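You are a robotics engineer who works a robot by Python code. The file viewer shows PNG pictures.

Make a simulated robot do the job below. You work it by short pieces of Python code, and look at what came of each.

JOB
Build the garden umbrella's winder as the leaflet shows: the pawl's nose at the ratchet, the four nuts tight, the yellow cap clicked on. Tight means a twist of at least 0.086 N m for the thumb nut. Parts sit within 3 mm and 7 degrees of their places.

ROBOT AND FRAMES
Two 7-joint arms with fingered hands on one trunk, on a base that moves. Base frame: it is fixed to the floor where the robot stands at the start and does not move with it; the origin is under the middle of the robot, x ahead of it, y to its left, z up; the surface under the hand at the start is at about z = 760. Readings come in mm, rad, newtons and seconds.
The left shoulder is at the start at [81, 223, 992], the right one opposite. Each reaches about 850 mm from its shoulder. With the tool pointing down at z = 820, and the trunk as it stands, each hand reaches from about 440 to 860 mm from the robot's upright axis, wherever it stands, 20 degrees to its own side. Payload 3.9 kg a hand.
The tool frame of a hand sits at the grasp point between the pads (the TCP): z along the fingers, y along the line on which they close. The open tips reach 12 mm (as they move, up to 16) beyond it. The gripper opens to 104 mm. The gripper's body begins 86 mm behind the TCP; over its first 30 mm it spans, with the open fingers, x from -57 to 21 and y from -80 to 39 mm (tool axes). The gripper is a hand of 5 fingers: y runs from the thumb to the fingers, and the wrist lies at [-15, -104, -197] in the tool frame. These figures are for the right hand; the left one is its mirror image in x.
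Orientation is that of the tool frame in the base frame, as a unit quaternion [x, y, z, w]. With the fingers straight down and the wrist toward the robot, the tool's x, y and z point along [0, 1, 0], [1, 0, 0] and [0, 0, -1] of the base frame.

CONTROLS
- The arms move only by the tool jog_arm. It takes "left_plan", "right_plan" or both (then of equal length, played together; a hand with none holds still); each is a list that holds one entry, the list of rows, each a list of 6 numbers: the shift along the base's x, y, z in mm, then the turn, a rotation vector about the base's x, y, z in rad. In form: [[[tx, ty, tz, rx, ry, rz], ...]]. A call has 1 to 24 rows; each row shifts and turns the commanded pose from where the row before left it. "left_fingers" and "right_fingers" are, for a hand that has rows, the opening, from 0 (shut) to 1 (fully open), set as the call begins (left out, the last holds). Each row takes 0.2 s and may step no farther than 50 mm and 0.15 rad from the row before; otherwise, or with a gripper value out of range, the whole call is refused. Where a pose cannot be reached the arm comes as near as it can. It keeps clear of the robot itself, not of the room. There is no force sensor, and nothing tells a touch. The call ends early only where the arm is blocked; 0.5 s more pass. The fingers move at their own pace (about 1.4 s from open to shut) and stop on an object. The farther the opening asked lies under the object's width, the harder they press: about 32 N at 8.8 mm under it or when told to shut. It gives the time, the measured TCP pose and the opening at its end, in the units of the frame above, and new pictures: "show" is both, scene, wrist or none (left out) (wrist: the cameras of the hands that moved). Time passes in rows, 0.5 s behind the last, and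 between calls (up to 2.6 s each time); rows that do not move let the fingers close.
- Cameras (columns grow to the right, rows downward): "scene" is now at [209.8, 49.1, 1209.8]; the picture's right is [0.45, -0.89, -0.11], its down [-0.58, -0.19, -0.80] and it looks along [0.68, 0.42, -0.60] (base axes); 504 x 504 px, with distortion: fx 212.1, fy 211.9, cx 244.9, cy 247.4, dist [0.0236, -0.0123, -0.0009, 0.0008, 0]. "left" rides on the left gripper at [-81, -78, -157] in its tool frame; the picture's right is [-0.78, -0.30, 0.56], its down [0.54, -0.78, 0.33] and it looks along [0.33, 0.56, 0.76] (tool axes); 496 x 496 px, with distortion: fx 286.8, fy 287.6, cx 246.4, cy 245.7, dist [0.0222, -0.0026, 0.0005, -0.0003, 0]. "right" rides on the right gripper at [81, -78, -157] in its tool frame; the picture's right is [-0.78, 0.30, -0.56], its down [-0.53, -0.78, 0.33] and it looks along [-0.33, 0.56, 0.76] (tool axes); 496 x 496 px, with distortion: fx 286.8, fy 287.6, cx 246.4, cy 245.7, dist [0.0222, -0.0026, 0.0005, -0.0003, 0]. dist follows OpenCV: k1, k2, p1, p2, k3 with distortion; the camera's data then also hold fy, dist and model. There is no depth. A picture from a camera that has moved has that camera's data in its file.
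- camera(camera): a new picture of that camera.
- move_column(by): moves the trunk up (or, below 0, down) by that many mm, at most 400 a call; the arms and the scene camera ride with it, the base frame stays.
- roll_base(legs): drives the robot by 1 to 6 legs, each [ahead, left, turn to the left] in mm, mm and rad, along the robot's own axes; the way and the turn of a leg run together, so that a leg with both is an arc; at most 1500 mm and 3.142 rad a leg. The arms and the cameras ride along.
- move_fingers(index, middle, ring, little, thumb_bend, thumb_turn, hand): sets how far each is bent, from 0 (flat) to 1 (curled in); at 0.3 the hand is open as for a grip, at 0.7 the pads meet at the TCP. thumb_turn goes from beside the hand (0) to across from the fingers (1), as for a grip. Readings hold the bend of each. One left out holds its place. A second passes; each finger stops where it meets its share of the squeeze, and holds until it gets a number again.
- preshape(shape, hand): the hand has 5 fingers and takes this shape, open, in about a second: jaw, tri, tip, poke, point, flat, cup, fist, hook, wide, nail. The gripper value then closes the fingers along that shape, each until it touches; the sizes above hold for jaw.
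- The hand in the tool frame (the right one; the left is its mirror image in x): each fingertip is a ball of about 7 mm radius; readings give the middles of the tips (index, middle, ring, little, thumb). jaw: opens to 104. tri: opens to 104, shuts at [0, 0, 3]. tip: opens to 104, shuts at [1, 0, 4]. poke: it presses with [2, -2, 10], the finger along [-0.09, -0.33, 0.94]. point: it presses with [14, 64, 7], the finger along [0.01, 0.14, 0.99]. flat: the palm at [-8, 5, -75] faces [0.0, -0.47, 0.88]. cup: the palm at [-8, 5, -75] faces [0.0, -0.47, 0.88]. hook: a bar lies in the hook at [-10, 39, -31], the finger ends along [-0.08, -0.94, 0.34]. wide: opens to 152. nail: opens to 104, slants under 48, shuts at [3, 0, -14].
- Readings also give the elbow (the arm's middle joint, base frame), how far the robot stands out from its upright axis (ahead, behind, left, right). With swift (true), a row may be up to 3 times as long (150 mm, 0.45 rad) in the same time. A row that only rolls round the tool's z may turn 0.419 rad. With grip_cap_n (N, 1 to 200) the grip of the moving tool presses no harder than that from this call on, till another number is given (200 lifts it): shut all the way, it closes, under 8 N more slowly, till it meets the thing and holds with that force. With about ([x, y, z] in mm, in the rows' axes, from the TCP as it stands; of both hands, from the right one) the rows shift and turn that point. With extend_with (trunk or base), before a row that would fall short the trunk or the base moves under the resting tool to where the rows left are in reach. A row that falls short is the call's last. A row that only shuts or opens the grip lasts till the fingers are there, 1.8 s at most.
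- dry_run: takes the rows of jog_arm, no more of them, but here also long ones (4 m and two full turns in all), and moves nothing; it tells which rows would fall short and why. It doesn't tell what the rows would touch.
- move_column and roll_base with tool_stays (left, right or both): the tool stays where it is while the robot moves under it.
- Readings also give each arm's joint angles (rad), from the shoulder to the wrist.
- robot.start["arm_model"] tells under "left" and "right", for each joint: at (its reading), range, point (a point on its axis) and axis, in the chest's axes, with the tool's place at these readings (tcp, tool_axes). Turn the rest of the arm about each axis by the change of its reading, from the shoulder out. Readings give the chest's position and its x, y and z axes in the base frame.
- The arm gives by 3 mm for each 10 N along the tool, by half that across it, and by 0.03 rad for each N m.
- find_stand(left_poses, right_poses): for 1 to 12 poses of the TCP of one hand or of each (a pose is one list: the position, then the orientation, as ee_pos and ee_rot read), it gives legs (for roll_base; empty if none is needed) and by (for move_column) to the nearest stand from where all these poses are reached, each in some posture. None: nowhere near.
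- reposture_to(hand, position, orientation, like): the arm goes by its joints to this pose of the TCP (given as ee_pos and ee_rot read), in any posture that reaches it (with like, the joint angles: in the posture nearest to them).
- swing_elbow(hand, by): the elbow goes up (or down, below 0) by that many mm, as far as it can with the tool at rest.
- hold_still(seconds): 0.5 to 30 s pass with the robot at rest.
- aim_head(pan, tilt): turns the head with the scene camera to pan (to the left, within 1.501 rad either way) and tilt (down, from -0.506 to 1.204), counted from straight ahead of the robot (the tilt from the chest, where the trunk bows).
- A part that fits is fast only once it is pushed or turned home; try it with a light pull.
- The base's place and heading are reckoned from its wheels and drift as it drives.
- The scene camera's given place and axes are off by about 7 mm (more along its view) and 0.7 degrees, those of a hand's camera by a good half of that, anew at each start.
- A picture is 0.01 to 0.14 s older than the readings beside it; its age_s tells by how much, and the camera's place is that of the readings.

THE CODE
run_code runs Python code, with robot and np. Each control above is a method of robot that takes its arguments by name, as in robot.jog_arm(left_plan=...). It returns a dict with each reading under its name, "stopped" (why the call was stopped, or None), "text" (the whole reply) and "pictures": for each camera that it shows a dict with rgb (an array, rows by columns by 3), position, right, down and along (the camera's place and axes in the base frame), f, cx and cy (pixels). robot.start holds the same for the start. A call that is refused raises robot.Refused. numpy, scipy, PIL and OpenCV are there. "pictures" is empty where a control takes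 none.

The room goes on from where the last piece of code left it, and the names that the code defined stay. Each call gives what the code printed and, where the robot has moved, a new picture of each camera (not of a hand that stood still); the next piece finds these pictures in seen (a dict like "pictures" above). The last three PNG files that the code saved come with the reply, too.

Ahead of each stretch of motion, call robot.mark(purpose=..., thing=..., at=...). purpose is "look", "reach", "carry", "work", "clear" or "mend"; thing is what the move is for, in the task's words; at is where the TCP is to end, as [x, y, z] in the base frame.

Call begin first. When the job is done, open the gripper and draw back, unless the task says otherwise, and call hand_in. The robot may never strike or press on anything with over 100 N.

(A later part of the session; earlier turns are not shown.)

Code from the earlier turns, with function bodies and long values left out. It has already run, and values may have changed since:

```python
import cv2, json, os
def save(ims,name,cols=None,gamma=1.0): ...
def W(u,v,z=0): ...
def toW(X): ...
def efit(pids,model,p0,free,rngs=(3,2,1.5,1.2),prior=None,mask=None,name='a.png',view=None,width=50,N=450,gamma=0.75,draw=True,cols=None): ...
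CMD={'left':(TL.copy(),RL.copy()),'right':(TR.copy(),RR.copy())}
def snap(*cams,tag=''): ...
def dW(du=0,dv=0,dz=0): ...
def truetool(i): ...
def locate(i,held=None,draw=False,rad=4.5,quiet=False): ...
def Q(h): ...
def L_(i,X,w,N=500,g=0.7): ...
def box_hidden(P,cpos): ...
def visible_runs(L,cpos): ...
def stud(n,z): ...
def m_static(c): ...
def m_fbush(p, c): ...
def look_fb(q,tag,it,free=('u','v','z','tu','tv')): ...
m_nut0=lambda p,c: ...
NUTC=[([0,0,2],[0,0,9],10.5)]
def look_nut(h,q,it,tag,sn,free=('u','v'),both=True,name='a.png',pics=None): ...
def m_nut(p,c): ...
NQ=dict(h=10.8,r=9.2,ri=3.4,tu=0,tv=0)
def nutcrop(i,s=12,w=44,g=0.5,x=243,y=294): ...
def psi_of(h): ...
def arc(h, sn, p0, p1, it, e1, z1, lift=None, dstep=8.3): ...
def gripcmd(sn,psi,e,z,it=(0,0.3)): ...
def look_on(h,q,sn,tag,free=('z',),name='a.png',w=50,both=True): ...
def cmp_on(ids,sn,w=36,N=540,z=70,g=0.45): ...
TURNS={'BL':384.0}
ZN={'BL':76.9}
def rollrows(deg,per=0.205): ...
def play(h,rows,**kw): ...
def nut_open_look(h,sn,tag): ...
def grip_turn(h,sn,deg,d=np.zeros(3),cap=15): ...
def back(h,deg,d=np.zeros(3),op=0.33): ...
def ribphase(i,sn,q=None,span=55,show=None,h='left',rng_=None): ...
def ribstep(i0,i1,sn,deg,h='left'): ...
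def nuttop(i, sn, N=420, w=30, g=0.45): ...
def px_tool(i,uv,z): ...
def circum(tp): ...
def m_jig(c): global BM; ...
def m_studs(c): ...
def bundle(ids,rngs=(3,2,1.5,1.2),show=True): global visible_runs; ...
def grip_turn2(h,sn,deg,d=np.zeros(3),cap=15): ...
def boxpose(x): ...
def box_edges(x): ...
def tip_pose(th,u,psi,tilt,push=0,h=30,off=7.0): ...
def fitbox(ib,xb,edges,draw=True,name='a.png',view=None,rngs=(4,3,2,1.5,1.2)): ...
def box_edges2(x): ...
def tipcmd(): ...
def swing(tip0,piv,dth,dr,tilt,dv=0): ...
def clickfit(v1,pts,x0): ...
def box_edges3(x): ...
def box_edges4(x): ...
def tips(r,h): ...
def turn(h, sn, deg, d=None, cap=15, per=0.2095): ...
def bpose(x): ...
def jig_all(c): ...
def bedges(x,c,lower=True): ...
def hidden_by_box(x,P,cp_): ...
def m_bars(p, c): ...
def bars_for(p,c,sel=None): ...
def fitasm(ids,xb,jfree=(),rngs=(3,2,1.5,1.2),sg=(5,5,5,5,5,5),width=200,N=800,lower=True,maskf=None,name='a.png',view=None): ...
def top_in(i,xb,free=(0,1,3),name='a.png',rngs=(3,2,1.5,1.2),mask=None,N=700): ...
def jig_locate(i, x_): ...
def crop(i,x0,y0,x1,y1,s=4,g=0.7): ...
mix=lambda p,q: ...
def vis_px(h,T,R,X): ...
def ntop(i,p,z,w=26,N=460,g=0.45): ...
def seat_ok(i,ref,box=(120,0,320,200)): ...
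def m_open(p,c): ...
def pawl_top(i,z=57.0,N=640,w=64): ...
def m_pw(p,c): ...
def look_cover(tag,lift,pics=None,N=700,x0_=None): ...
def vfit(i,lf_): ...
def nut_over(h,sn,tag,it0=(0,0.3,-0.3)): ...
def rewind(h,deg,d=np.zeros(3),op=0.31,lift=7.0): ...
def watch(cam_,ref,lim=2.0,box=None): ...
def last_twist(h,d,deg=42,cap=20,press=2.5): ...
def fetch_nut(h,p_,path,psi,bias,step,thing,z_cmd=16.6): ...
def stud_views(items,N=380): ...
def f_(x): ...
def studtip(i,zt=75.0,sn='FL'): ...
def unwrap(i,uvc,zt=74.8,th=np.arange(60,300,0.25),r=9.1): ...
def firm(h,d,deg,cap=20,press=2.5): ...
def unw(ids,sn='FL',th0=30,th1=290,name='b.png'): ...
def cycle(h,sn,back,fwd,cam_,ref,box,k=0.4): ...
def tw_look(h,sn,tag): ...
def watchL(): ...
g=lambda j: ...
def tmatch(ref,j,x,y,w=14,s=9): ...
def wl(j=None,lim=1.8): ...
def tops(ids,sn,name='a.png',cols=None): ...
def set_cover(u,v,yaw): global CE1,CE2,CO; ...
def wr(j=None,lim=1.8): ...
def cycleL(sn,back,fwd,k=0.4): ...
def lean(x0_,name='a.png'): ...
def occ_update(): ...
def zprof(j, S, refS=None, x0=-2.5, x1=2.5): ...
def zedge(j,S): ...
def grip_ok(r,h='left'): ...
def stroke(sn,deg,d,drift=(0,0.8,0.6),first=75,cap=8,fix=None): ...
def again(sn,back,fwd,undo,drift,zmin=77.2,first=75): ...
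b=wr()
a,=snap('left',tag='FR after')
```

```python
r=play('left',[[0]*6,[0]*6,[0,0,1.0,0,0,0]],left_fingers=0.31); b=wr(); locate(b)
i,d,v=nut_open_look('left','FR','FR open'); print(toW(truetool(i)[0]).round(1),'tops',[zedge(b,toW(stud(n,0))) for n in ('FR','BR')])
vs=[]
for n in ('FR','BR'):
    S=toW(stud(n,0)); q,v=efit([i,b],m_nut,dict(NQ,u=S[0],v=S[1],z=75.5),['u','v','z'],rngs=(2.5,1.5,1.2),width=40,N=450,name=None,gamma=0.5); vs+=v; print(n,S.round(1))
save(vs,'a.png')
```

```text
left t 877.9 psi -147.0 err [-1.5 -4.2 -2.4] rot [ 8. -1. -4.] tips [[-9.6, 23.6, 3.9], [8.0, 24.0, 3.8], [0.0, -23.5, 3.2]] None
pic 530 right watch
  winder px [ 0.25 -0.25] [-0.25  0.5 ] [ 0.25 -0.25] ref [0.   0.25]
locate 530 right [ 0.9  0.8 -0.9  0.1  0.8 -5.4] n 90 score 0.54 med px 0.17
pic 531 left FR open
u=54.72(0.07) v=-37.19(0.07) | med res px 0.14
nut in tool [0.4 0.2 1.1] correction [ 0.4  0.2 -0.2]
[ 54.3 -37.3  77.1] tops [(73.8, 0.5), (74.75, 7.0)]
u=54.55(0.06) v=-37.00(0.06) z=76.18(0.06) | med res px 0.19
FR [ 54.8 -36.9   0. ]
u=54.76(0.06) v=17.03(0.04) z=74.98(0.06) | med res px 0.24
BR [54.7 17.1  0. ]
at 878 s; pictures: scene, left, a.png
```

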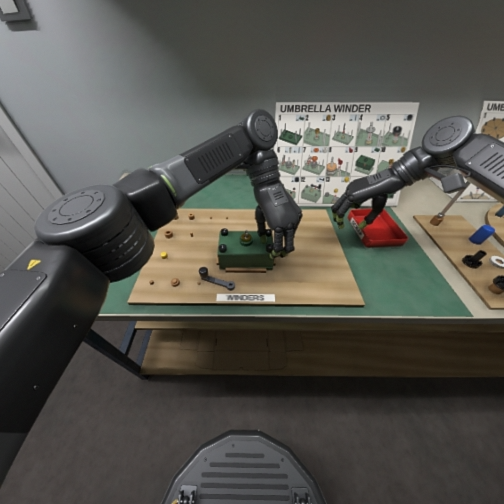

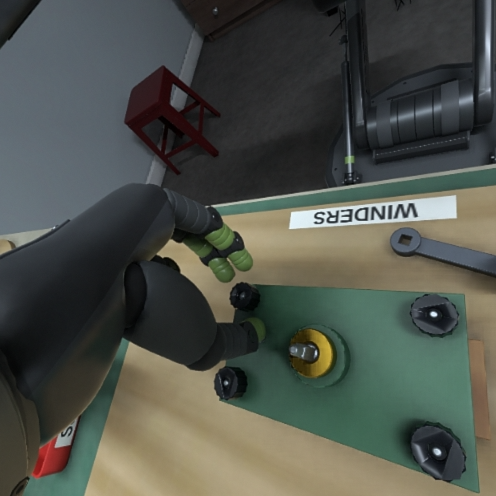

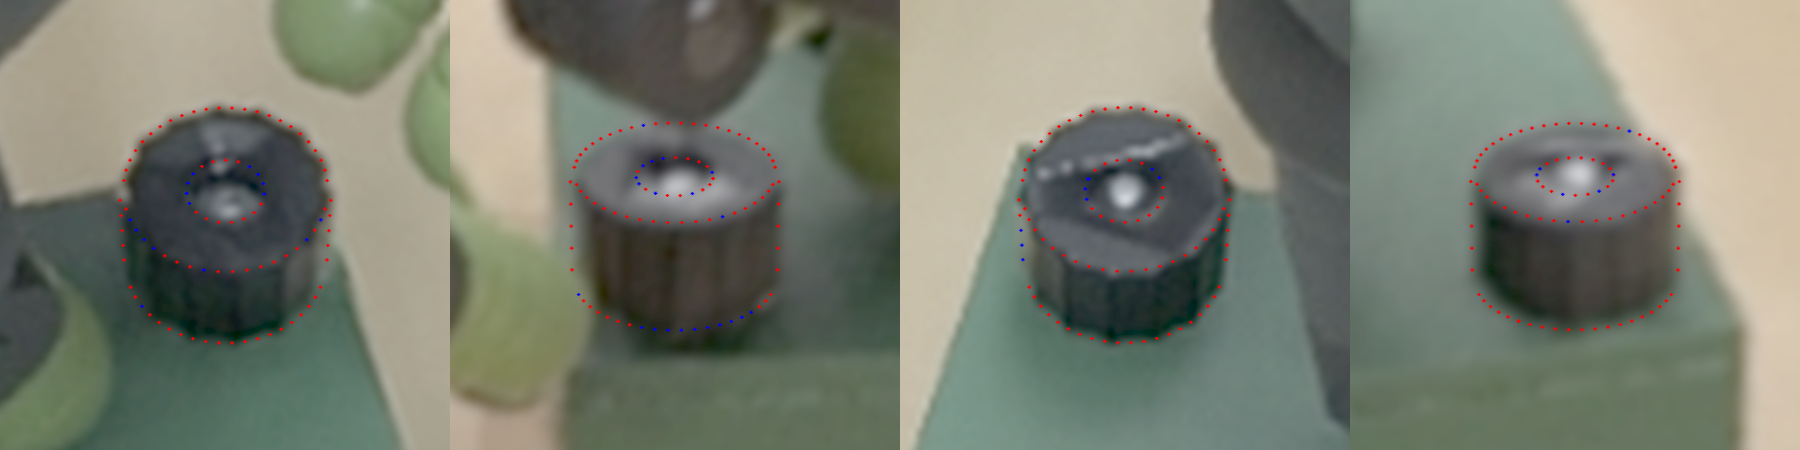

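```python
def stroke(sn,deg,d,drift=(0,0.8,0.6),first=75,cap=10,op=0.08):
    dr=dW(*drift); rows=[list(d)+[0,0,0]]+[[0.]*6]+rollrows(-4,0.04); rr=rollrows(-(first-4),0.21); rows+=[list(dr*first/deg/len(rr))+x[3:] for x in rr]
    r=play('left',rows,left_fingers=op,grip_cap_n=cap); print('  width',r['left_gripper_width'])
    TURNS[sn]+=first-3; ZN[sn]-=first/360; assert grip_ok(r); wr()
    if deg>first:
        rr=rollrows(-(deg-first),0.21); r=play('left',[list(dr*(1-first/deg)/len(rr))+x[3:] for x in rr]); TURNS[sn]+=deg-first; ZN[sn]-=(deg-first)/360; print('  width',r['left_gripper_width']); grip_ok(r)
    b=wr(); a,=snap('left',tag=sn+' after'); locate(a,('left',NUTC),quiet=True); locate(b,quiet=True)
    print('turns',TURNS[sn],'true',toW(truetool(a)[0]).round(1),'cmd',toW(CMD['left'][0]).round(1),'tops',[zedge(b,toW(stud(n,0))) for n in ('FR','BR')],'expected %.2f'%ZN[sn])
    save([cv2.resize(nutcrop(a),(500,500)),L_(b,stud('FR',72),44,500,0.55)['rgb']],'b.png'); return a
r=play('left',[[0,0,2.5,0,0,0],[0,0,3.5,0,0,0]]+rollrows(232,0.3)+[list(dW(0,-0.4,-4.6))+[0,0,0],[0,0,-3.2,0,0,0]]); wr()
i,d,v=nut_open_look('left','FR','FR open'); T=toW(truetool(i)[0]); print(toW(CMD['left'][0]).round(1),T.round(1)); assert np.linalg.norm(d[:2])<3; iO=i
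d=d*0.5; d[2]=0.5*(77.2-T[2]); save([v],'a.png')
a=stroke('FR',232,d,drift=(0,0.6,1.0))
```

```text
left t 881.9 psi 85.0 err [-2.1 -4.5 -2.1] rot [-4. -0. -9.] tips [[-9.6, 23.6, 3.9], [8.0, 24.0, 3.8], [0.0, -23.5, 3.2]] None
pic 532 right watch
  winder px [ 0.   -0.25] [-0.25  0.5 ] [0.5 0. ] ref [0.  0.5]
pic 533 left FR open
u=54.36(0.08) v=-37.32(0.06) | med res px 0.19
nut in tool [ 0.  -0.2  1.1] correction [ 0.3 -0.1 -0.2]
[ 56.8 -34.1  79.3] [ 54.2 -37.3  77. ]
left t 884.9 psi 10.0 err [-2.4 -5.7 -2.2] rot [ 1.  9. -8.] tips [[-8.7, 14.7, 3.8], [10.3, 11.3, 3.3], [0.1, -12.7, 2.1]] None
  width 12.1
  circum [-1.1  2.5 14.4] ok
pic 534 right watch
  winder px [ 0.5 -0.5] [0.25 0.  ] [ 1.   -0.25] ref [0.   0.25]
left t 888.2 psi -147.0 err [-0.9 -4.9 -1.8] rot [-3. -1. -1.] tips [[-7.8, 12.1, 3.3], [8.8, 11.0, 2.9], [-1.1, -11.5, 3.8]] None
  width 10.2
  circum [-0.1  2.  12.7] ok
pic 535 right watch
  winder px [ 0.5 -0.5] [-0.25  0.5 ] [-0.25 -2.5 ] ref [-0.25  0.25]
pic 536 left FR after
turns 916 true [ 54.6 -36.3  75.9] cmd [ 57.  -33.5  80.3] tops [(75.45, 6.1), (76.3, 6.2)] expected 75.31
at 888 s; pictures: scene, left, a.png, b.png
```

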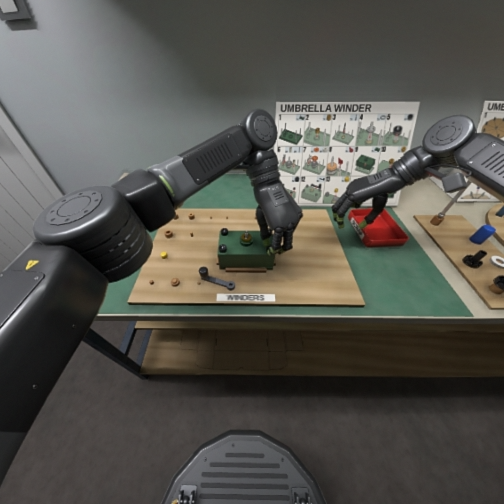

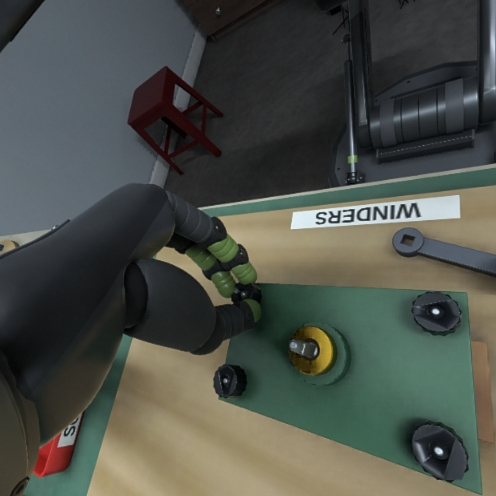

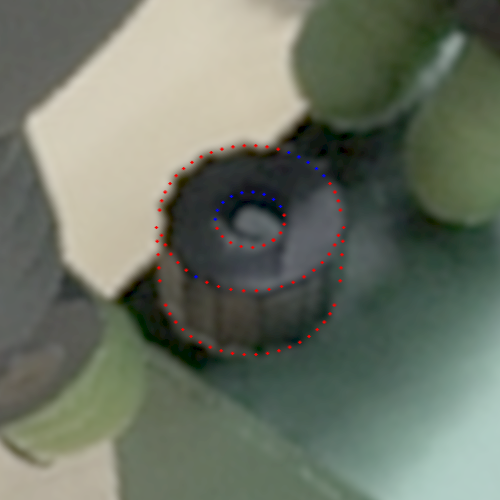

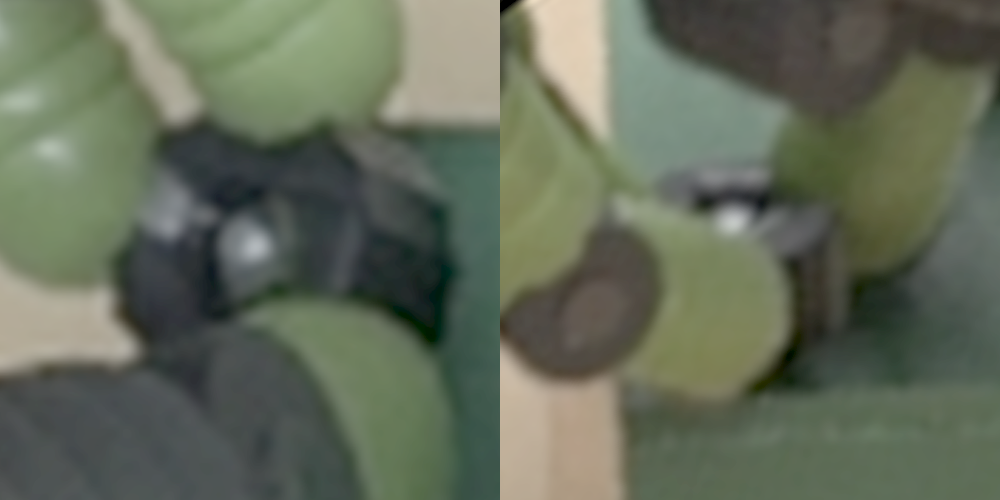

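```python
save([L_(j,W(55,-10,50),120,640,0.6) for j in (512,530,535)],'a.png'); save([L_(j,stud('BR',70),40,500,0.5) for j in (511,531,536)],'b.png')
```

```text
at 888 s; pictures: a.png, b.png
```

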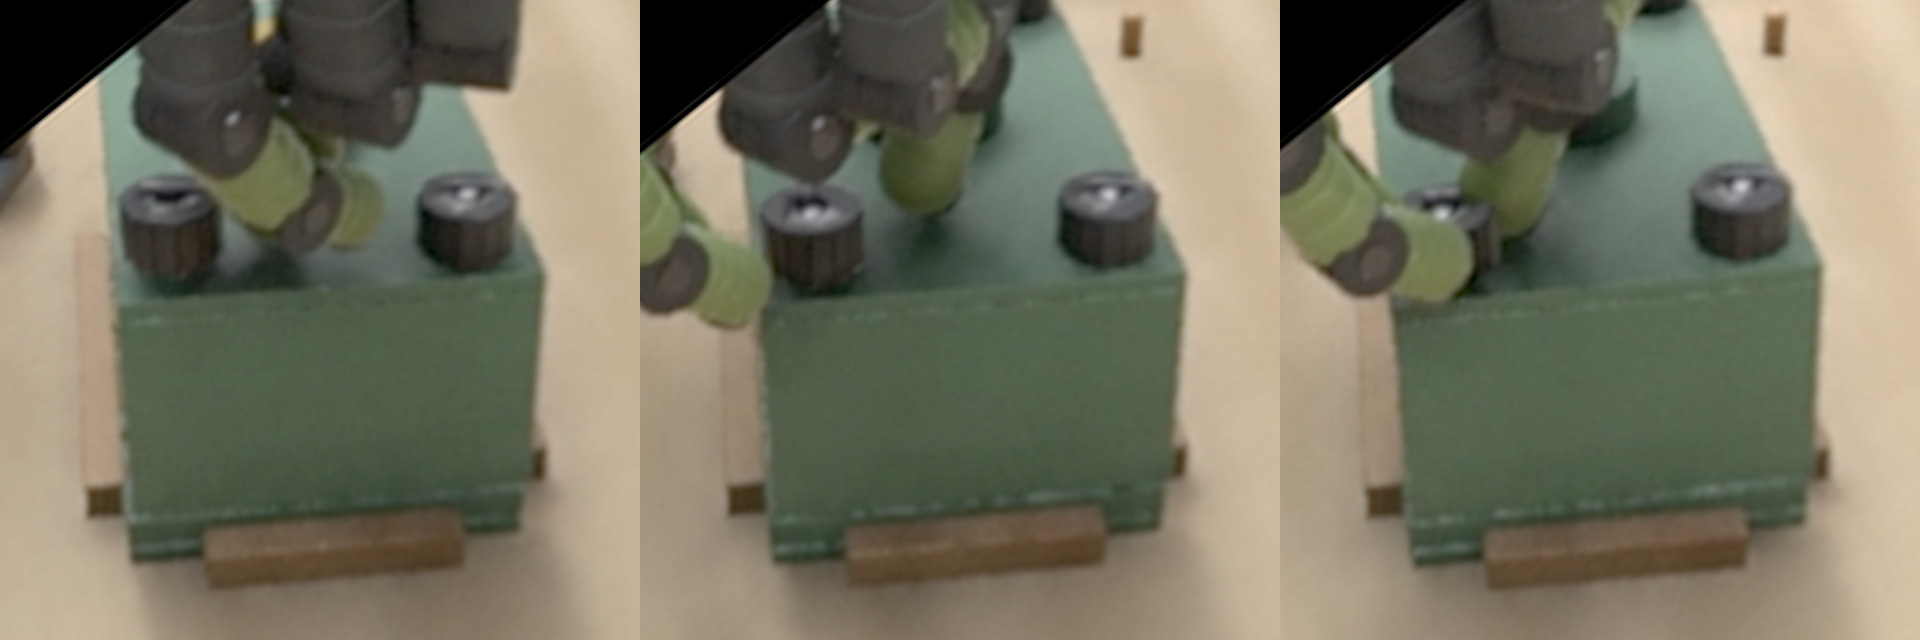

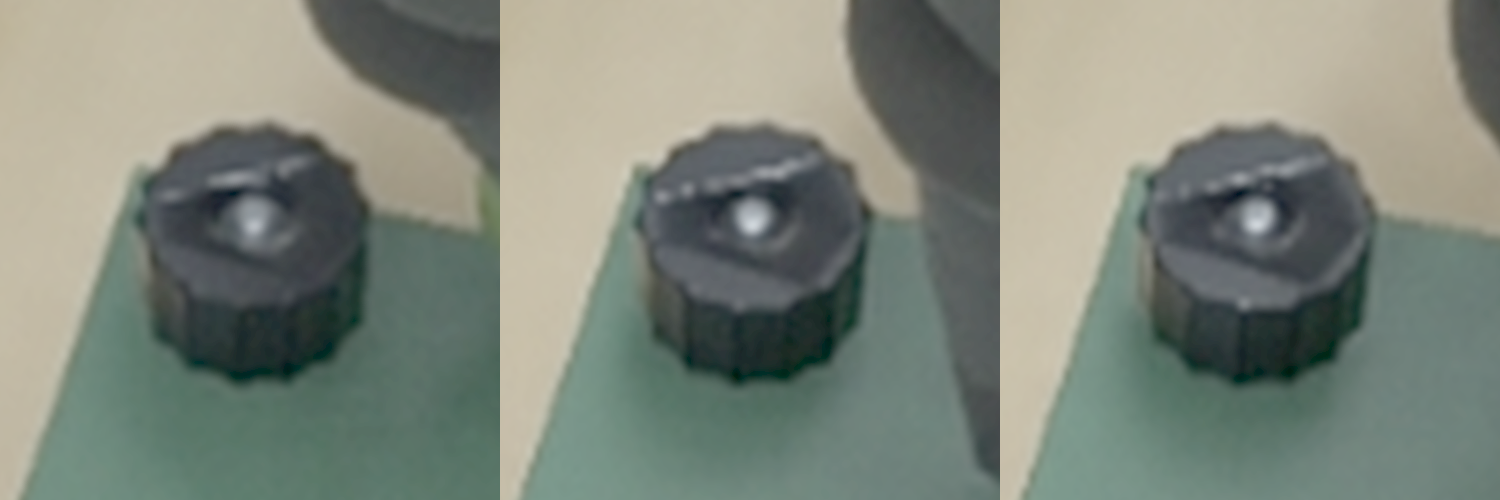

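```python
r=rewind('left',232,d=-dW(0,0.0,1.0)); wr()
i,d,v=nut_open_look('left','FR','FR open'); T=toW(truetool(i)[0]); print(toW(CMD['left'][0]).round(1),T.round(1)); assert np.linalg.norm(d[:2])<3; iO2=i
d=d*0.5; d[2]=0.5*(76.8-T[2]); save([v],'a.png')
a=stroke('FR',150,d,drift=(0.3,1.0,0.5))
```

```text
left t 893.4 psi 85.0 err [-2.1 -5.7 -1. ] rot [-4. -4. -5.] tips [[-8.9, 23.3, 3.9], [9.0, 22.9, 3.8], [-0.8, -24.2, 3.3]] None
pic 537 right watch
  winder px [ 0.   -0.25] [-0.25  0.5 ] [0.5 0. ] ref [-0.25  0.5 ]
pic 538 left FR open
u=54.05(0.07) v=-37.40(0.07) | med res px 0.17
nut in tool [-0.2  0.6  2.7] correction [-0.4  0.2 -1.8]
[ 57.  -33.5  79.3] [ 54.6 -37.7  78. ]
left t 896.9 psi 10.0 err [-1.2 -6.3 -1.3] rot [-3.  7. -6.] tips [[-9.2, 9.4, 3.4], [8.8, 9.2, 4.5], [0.0, -11.0, 2.3]] None
  width 7.9
  circum [-0.3  1.6 11.8] BAD
Traceback (most recent call last):
  File "code393", line 4, in <module>
    a=stroke('FR',150,d,drift=(0.3,1.0,0.5))
  File "code391", line 4, in stroke
    TURNS[sn]+=first-3; ZN[sn]-=first/360; assert grip_ok(r); wr()
                                                  ~~~~~~~^^^
AssertionError
at 897 s; pictures: scene, left, a.png
```

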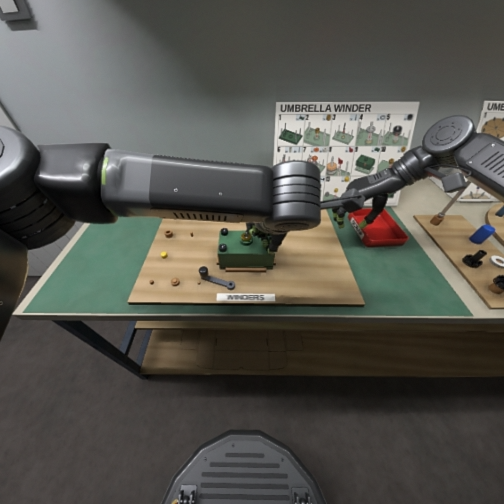

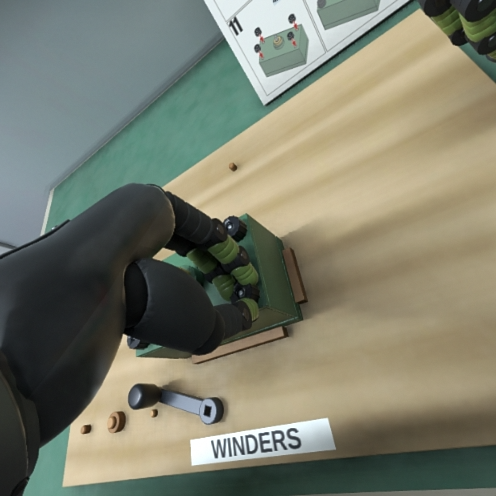

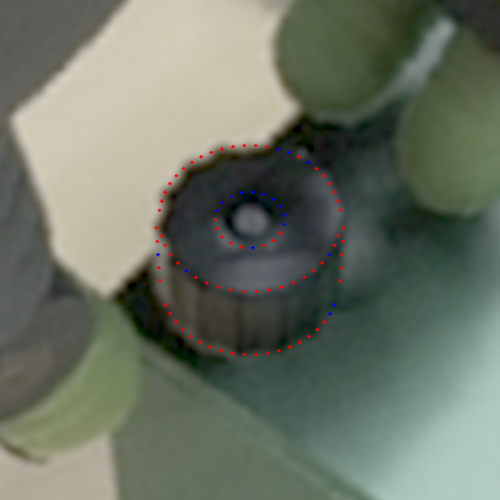

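```python
b=wr(); a,=snap('left',tag='FR mid'); locate(a,('left',NUTC)); locate(b)
print('turns',TURNS['FR'],'true',toW(truetool(a)[0]).round(1),'cmd',toW(CMD['left'][0]).round(1))
save([cv2.resize(nutcrop(a),(600,600))]+[L_(j,stud('FR',72),50,600,0.55)['rgb'] for j in (b,534)],'b.png'); tops([iO,iO2,a],'FR'); iM=a
```

```text
pic 539 right watch
  winder px [0.25 0.  ] [0.25 0.75] [1.25 0.5 ] ref [0. 0.]
pic 540 left FR mid
locate 540 left [ 0.6  1.1  2.1  0.4  0.3 -1.5] n 51 score 0.48 med px 0.13
locate 539 right [ 0.4 -1.1 -0.1  0.5 -1.  -3.4] n 105 score 0.52 med px 0.29
turns 988 true [ 54.7 -38.4  79.8] cmd [ 56.9 -32.9  79. ]
at 897 s; pictures: b.png, a.png
```

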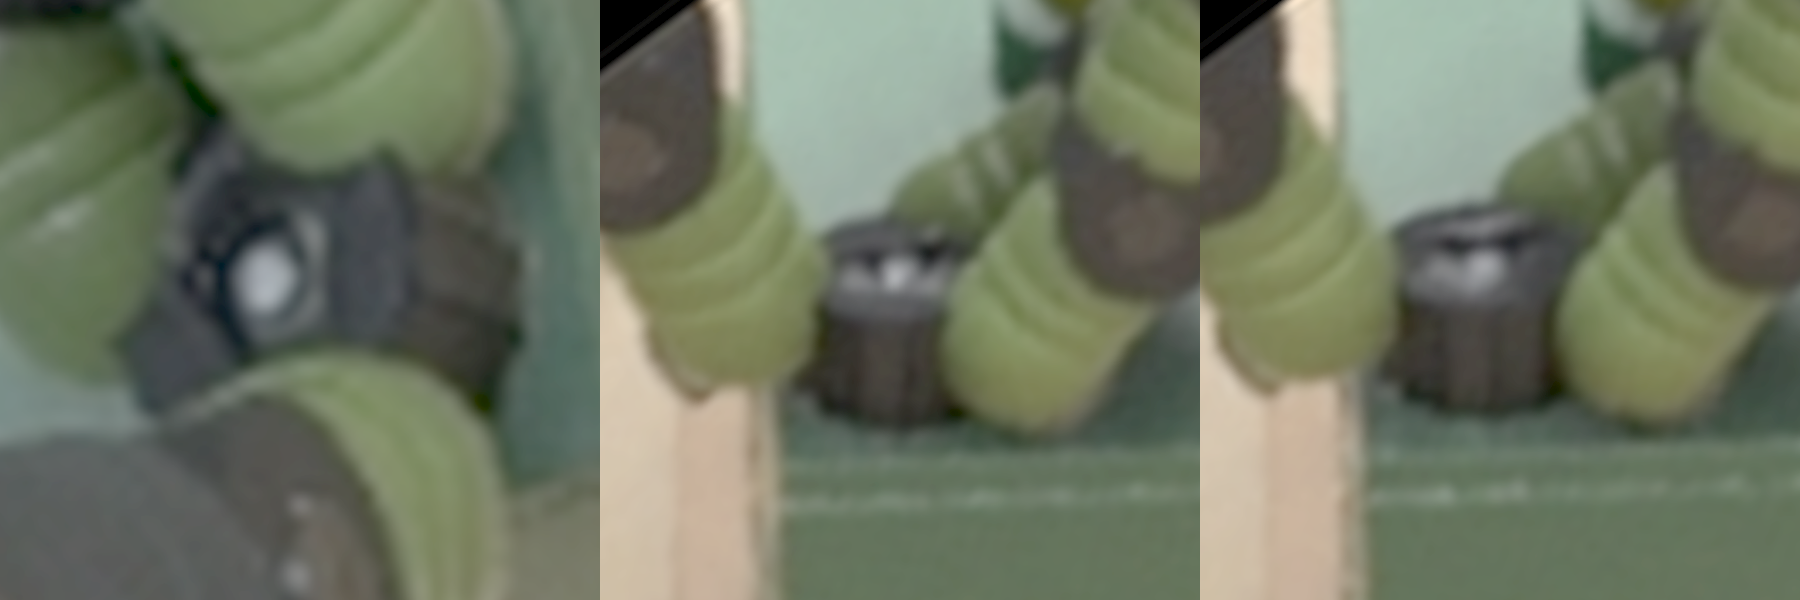

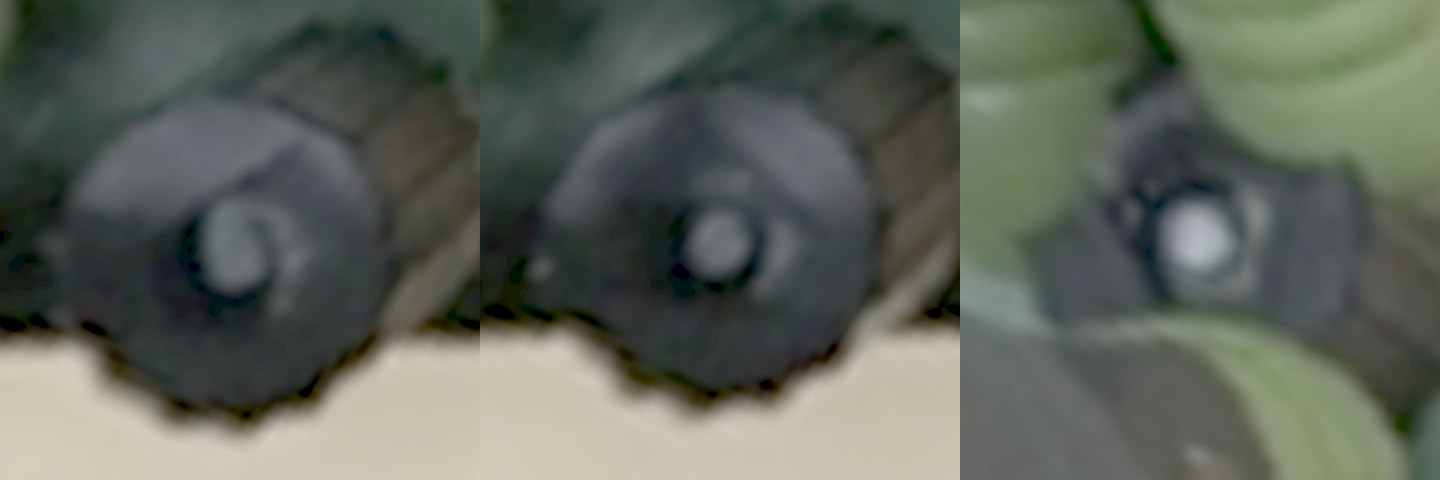

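```python
rr=rollrows(-80,0.2); r=play('left',[list(dW(0.2,0.2,0.2)/len(rr))+x[3:] for x in rr]); TURNS['FR']+=80; print(r['left_gripper_width']); grip_ok(r)
def lookL(sn,tag):
    b=wr(lim=2.5); a,=snap('left',tag=tag); locate(a,('left',NUTC),quiet=True); locate(b,quiet=True); print('  turns',TURNS[sn],'true',toW(truetool(a)[0]).round(1),'cmd',toW(CMD['left'][0]).round(1)); return a,b
a,b=lookL('FR','FR near seat'); ids=[iM,a]
save([cv2.resize(nutcrop(j,g=0.4),(600,600)) for j in ids]+[L_(b,stud('FR',72),50,600,0.55)['rgb']],'b.png')
```

```text
left t 899.0 psi -70.0 err [-1.9 -6.  -1.7] rot [ 3.  3. -8.] tips [[-9.3, 9.8, 3.6], [9.1, 11.2, 3.9], [0.4, -13.1, 2.6]] None
6.7
  circum [ 0.6  1.  13.3] ok
pic 541 right watch
  winder px [ 0.   -0.25] [-0.75  0.25] [0. 0.] ref [0.25 0.  ]
pic 542 left FR near seat
  turns 1068 true [ 54.5 -36.7  76.8] cmd [ 57.1 -32.7  79.2]
at 899 s; pictures: scene, left, b.png
```

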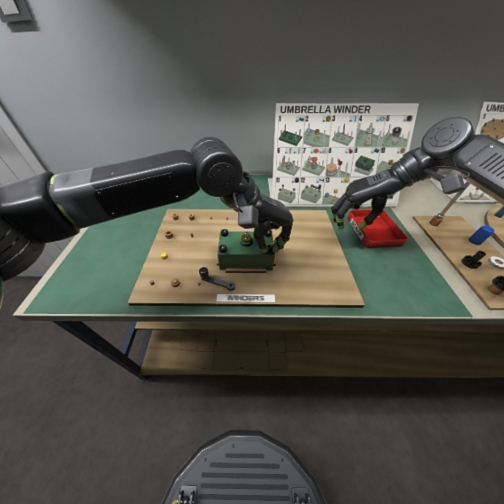

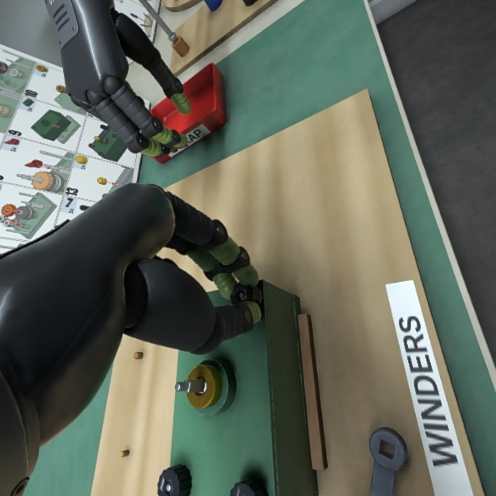

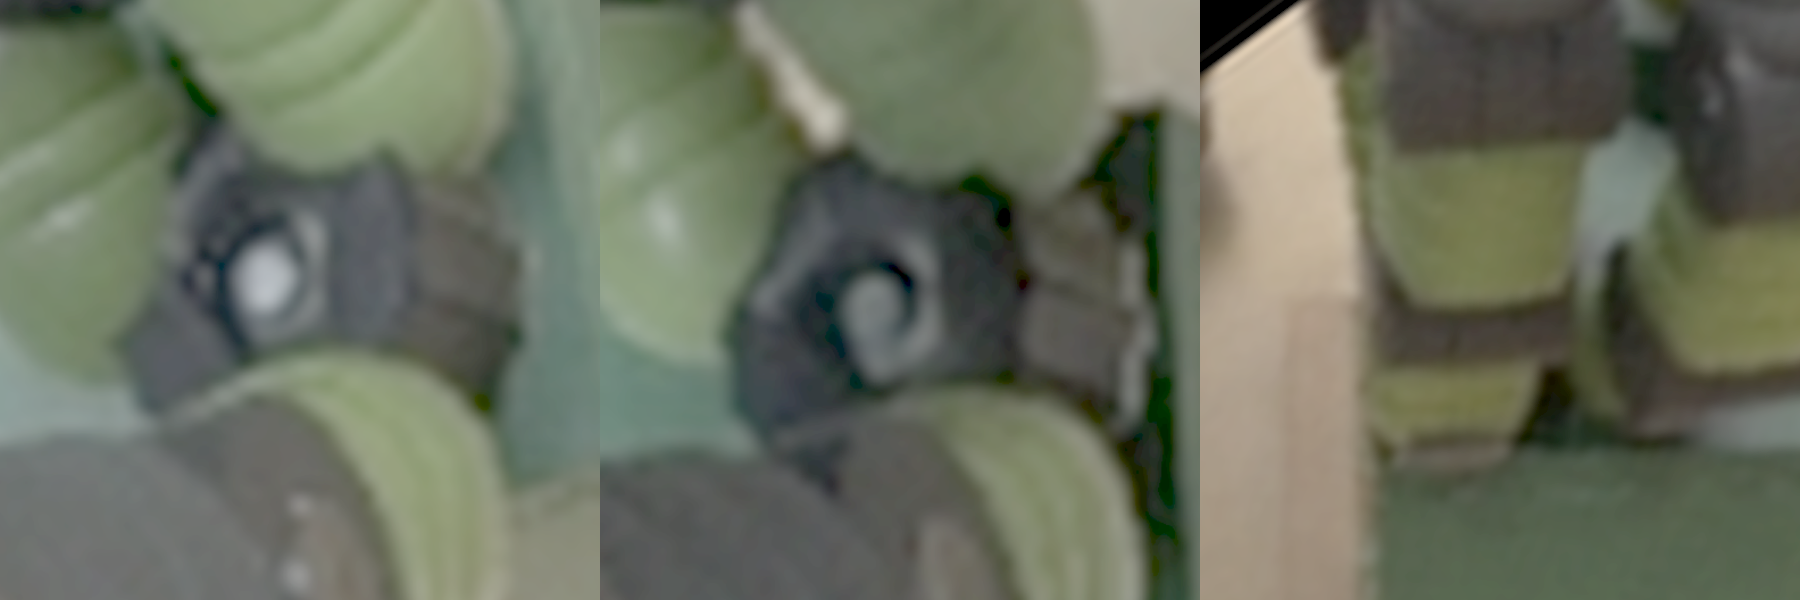

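```python
r=play('left',[[0,0,-0.8,0,0,0],[0,0,-0.8,0,0,0],[0]*6]+rollrows(-39,0.12),left_fingers=0.045,grip_cap_n=20); TURNS['FR']+=39; ZN['FR']=74.85; grip_ok(r)
a,b=lookL('FR','FR twist 1'); ids.append(a)
save([cv2.resize(nutcrop(j,g=0.4),(600,600)) for j in ids[-2:]]+[L_(b,stud('FR',72),50,600,0.55)['rgb']],'b.png'); tops(ids,'FR')
```

```text
left t 901.4 psi -109.0 err [-2.2 -5.8 -0.2] rot [ 4.  2. -9.] tips [[-8.8, 10.2, 5.4], [9.6, 10.2, 5.4], [-1.1, -13.7, 3.9]] None
  circum [ 0.4  0.4 13.4] ok
pic 543 right watch
  winder px [0. 0.] [-0.5  0.5] [-0.25 -0.25] ref [0.25 0.5 ]
pic 544 left FR twist 1
  turns 1107 true [ 55.5 -39.4  76.8] cmd [ 57.1 -32.7  77.6]
at 902 s; pictures: scene, left, b.png, a.png
```

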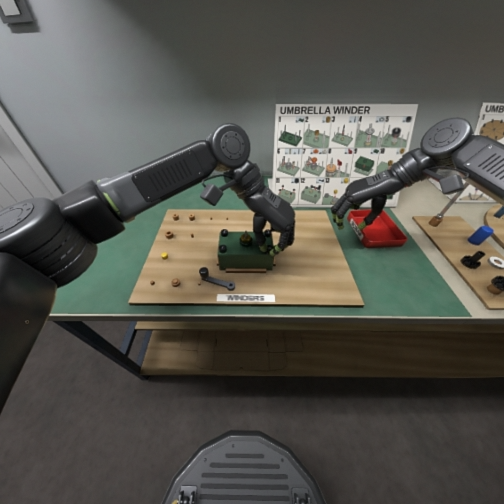

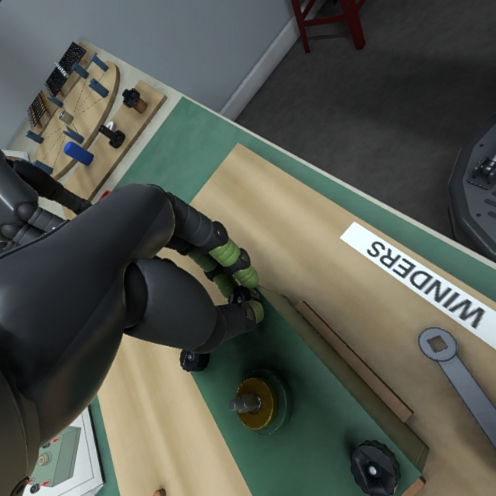

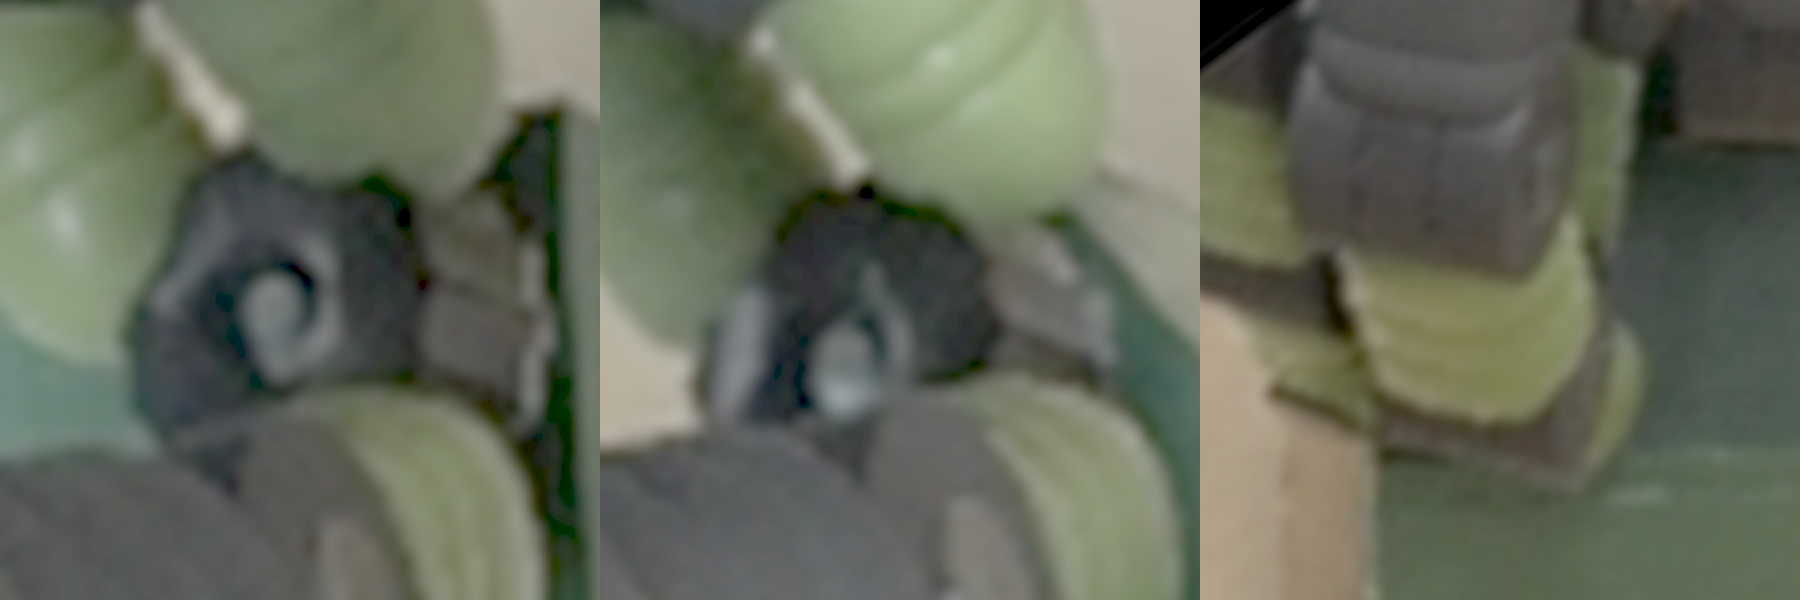

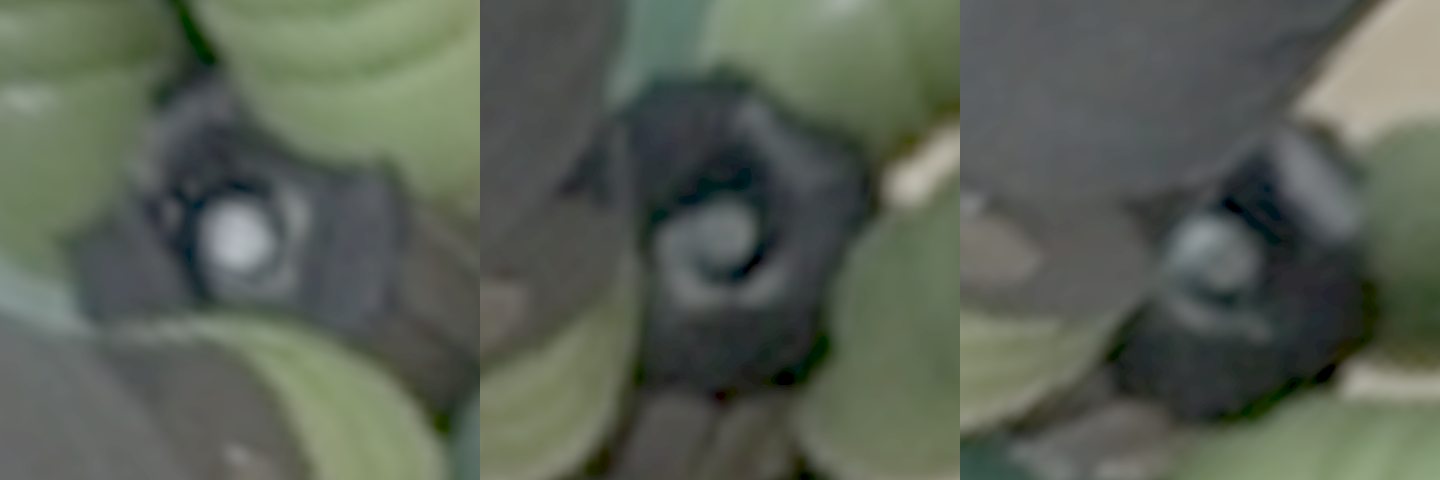

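```python
rr=rollrows(-19,0.09); r=play('left',[list(dW(0.0,2.0,-0.4)/len(rr))+x[3:] for x in rr]); TURNS['FR']+=19; grip_ok(r)
a,b=lookL('FR','FR twist 2'); ids.append(a)
save([cv2.resize(nutcrop(j,g=0.4),(600,600)) for j in ids[-2:]]+[L_(b,stud('FR',72),50,600,0.55)['rgb']],'b.png'); unw(ids[-3:],'FR',130,390,'a.png')
```

```text
left t 903.4 psi -128.0 err [-0.7 -8.3 -0.2] rot [ 1.  4. -7.] tips [[-8.6, 8.2, 3.7], [8.3, 8.9, 5.7], [-3.8, -13.4, 3.3]] None
  circum [ 0.2 -0.7 12.5] BAD
pic 545 right watch
  winder px [ 0.25 -0.25] [0.   0.25] [ 0.5  -0.25] ref [0.25 0.75]
pic 546 left FR twist 2
  turns 1126 true [ 56.  -38.2  76.4] cmd [ 57.1 -30.7  77.2]
at 903 s; pictures: scene, left, b.png, a.png
```

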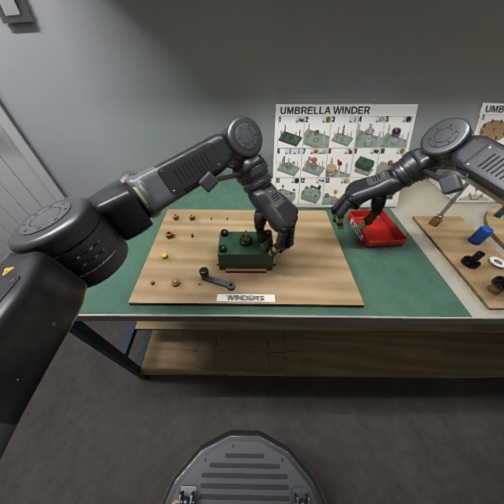

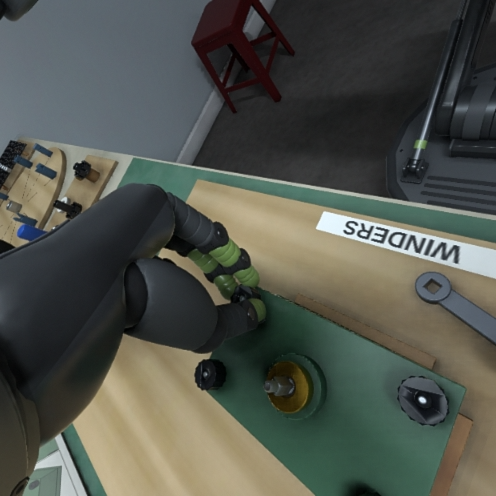

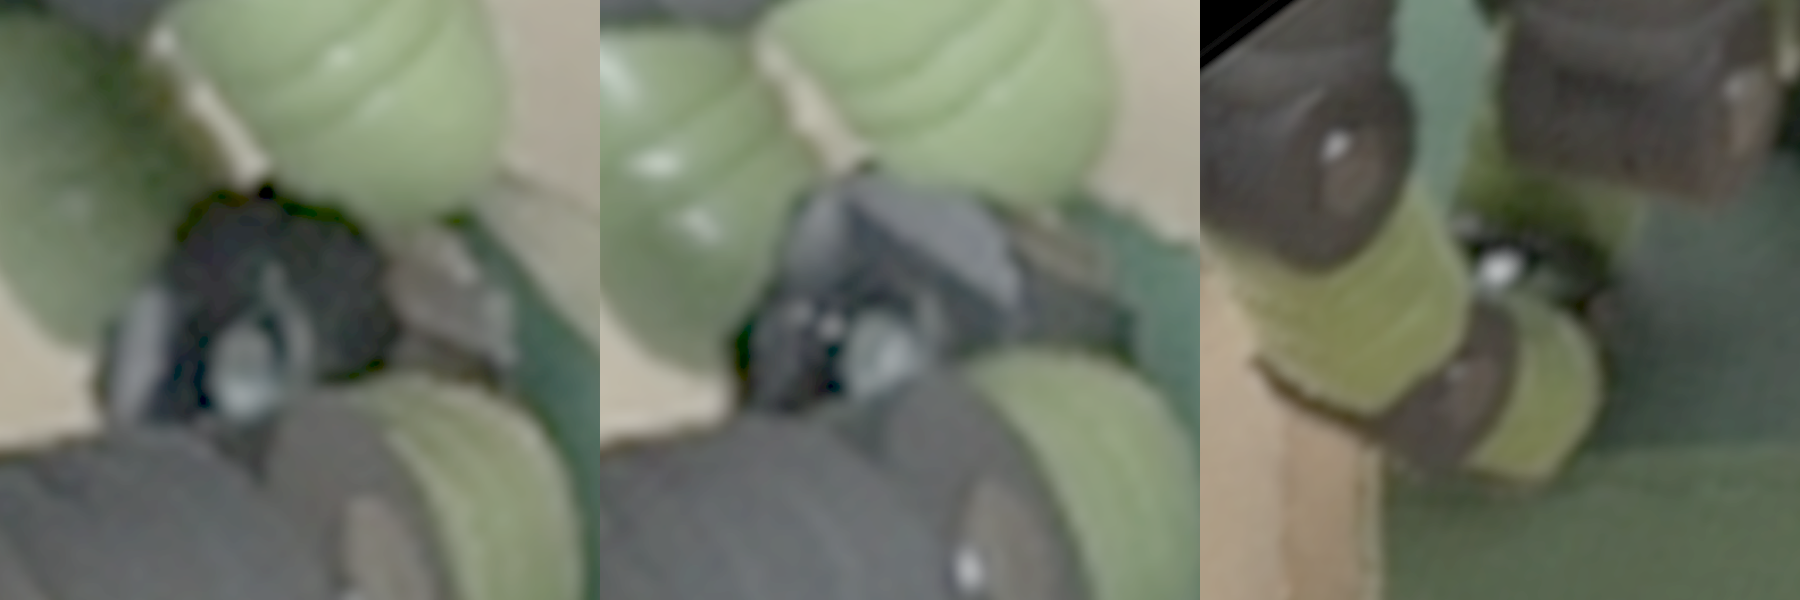

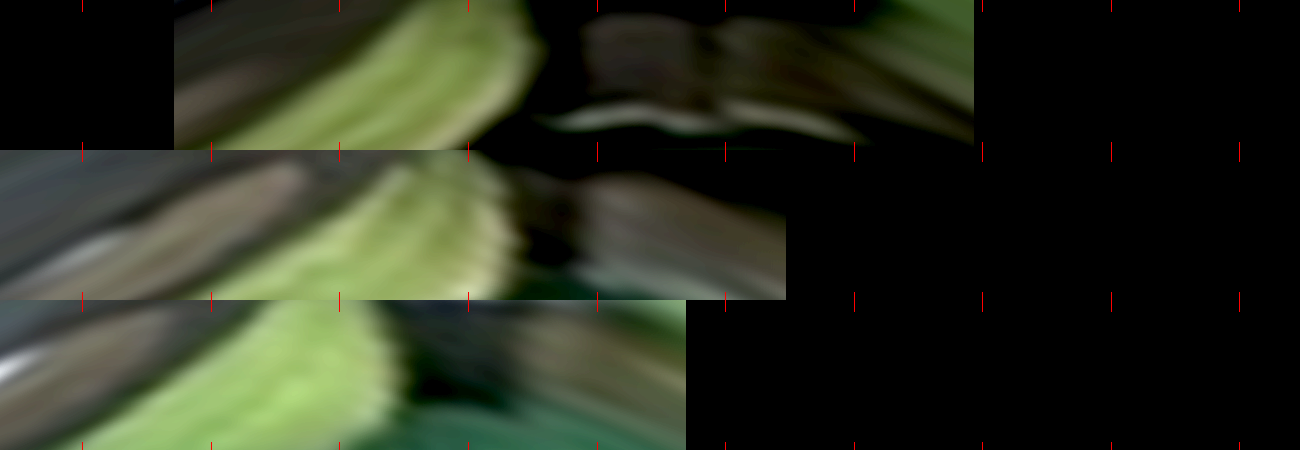

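```python
r=play('left',[list(dW(0,-1.5,0.5))+[0,0,0],list(dW(0,-1.0,1.5))+[0,0,0],[0,0,6.5,0,0,0]]+rollrows(213,0.3)+[list(dW(-0.2,-0.2,-4.4))+[0,0,0],[0,0,-2.9,0,0,0]],left_fingers=0.31); wr()
ZN['FR']=74.8; i,d,v=nut_open_look('left','FR','FR open'); T=toW(truetool(i)[0]); print(toW(CMD['left'][0]).round(1),T.round(1)); iO3=i; save([v],'b.png'); tops([iO,iO2,iO3],'FR')
```

```text
left t 907.4 psi 85.0 err [-1.5 -5.4 -0.9] rot [-6. -2. -1.] tips [[-8.3, 22.6, 4.1], [9.0, 23.0, 4.0], [-1.5, -24.8, 2.3]] None
pic 547 right watch
  winder px [ 0.25 -0.25] [0.  0.5] [0.75 0.  ] ref [0.   0.25]
pic 548 left FR open
u=54.32(0.07) v=-37.61(0.06) | med res px 0.18
nut in tool [-0.   1.2  1.9] correction [-1.   0.1 -1. ]
[ 56.9 -33.4  78.4] [ 55.5 -37.7  76.7]
at 907 s; pictures: scene, left, b.png, a.png
```

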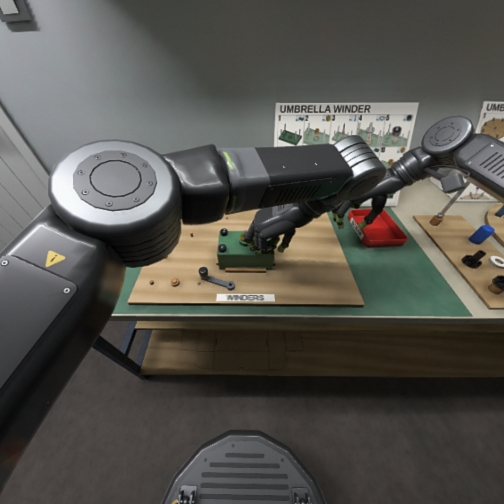

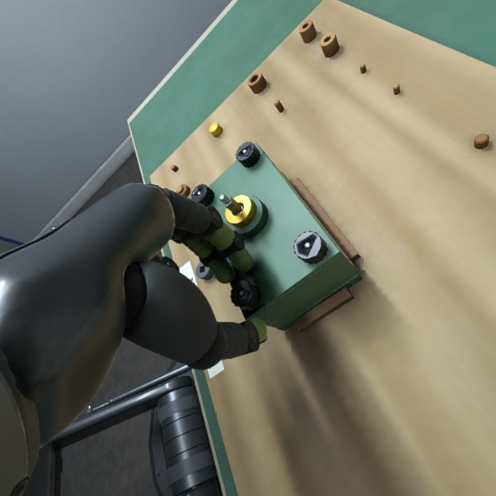

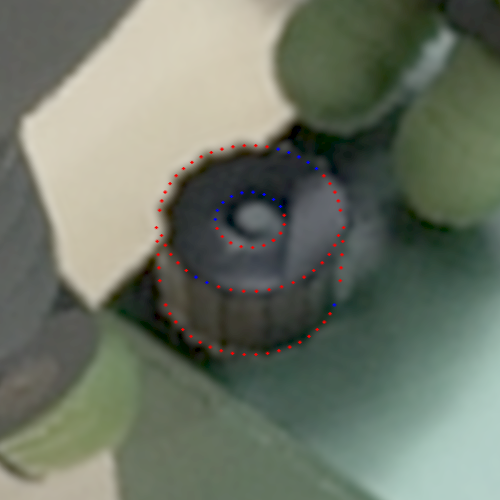

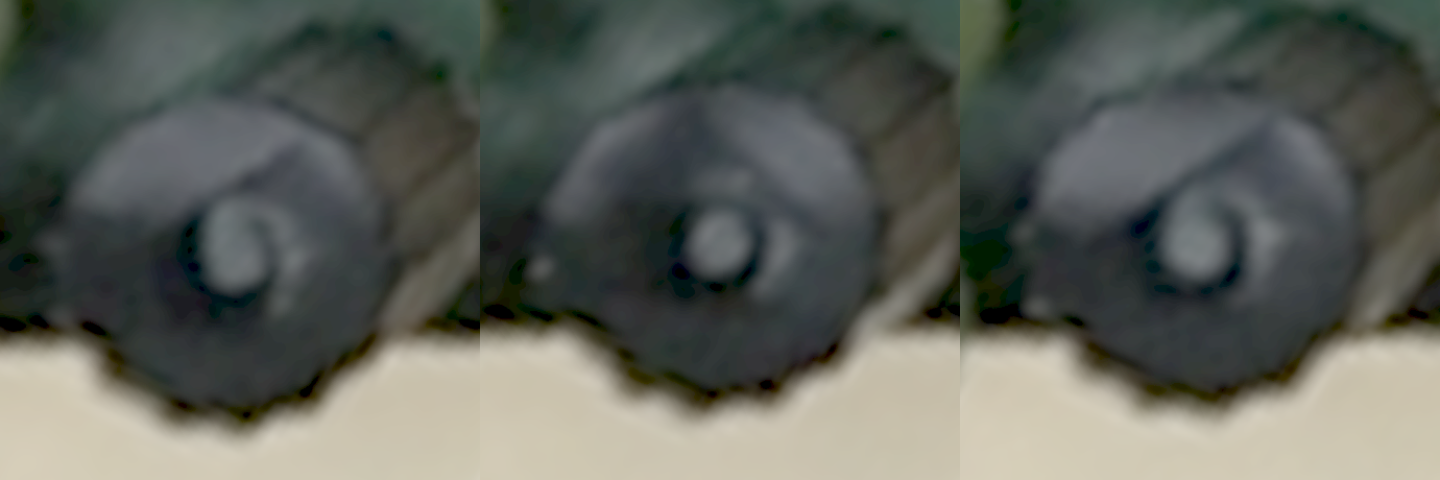

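```python
def firm2(d,deg,op=0.045,cap=20,press=1.2):
    r=play('left',[list(d)+[0,0,0],[0]*6,[0]*6,[0,0,-press,0,0,0]]+rollrows(-deg,0.12),left_fingers=op,grip_cap_n=cap); grip_ok(r); return r
r=firm2(dW(-0.7,-0.6,-0.3),26); a,b=lookL('FR','FR twist 3'); ids=[iO3,a]
tops(ids,'FR'); unw(ids,'FR',-70,190)
```

```text
left t 910.2 psi 59.0 err [-3.2 -5.5  8.2] rot [ -6. -11.  -8.] tips [[-9.1, 8.6, 1.9], [10.1, 1.9, -0.6], [2.2, -6.0, 0.7]] None
  circum [ 0.4  4.8 10.2] BAD
pic 549 right watch
  winder px [ 0.75 -0.25] [0.75 0.5 ] [1.75 0.5 ] ref [0.25 1.25]
pic 550 left FR twist 3
  turns 1126 true [ 53.4 -40.   83.1] cmd [ 56.2 -34.   76.9]
at 910 s; pictures: scene, left, a.png, b.png
```

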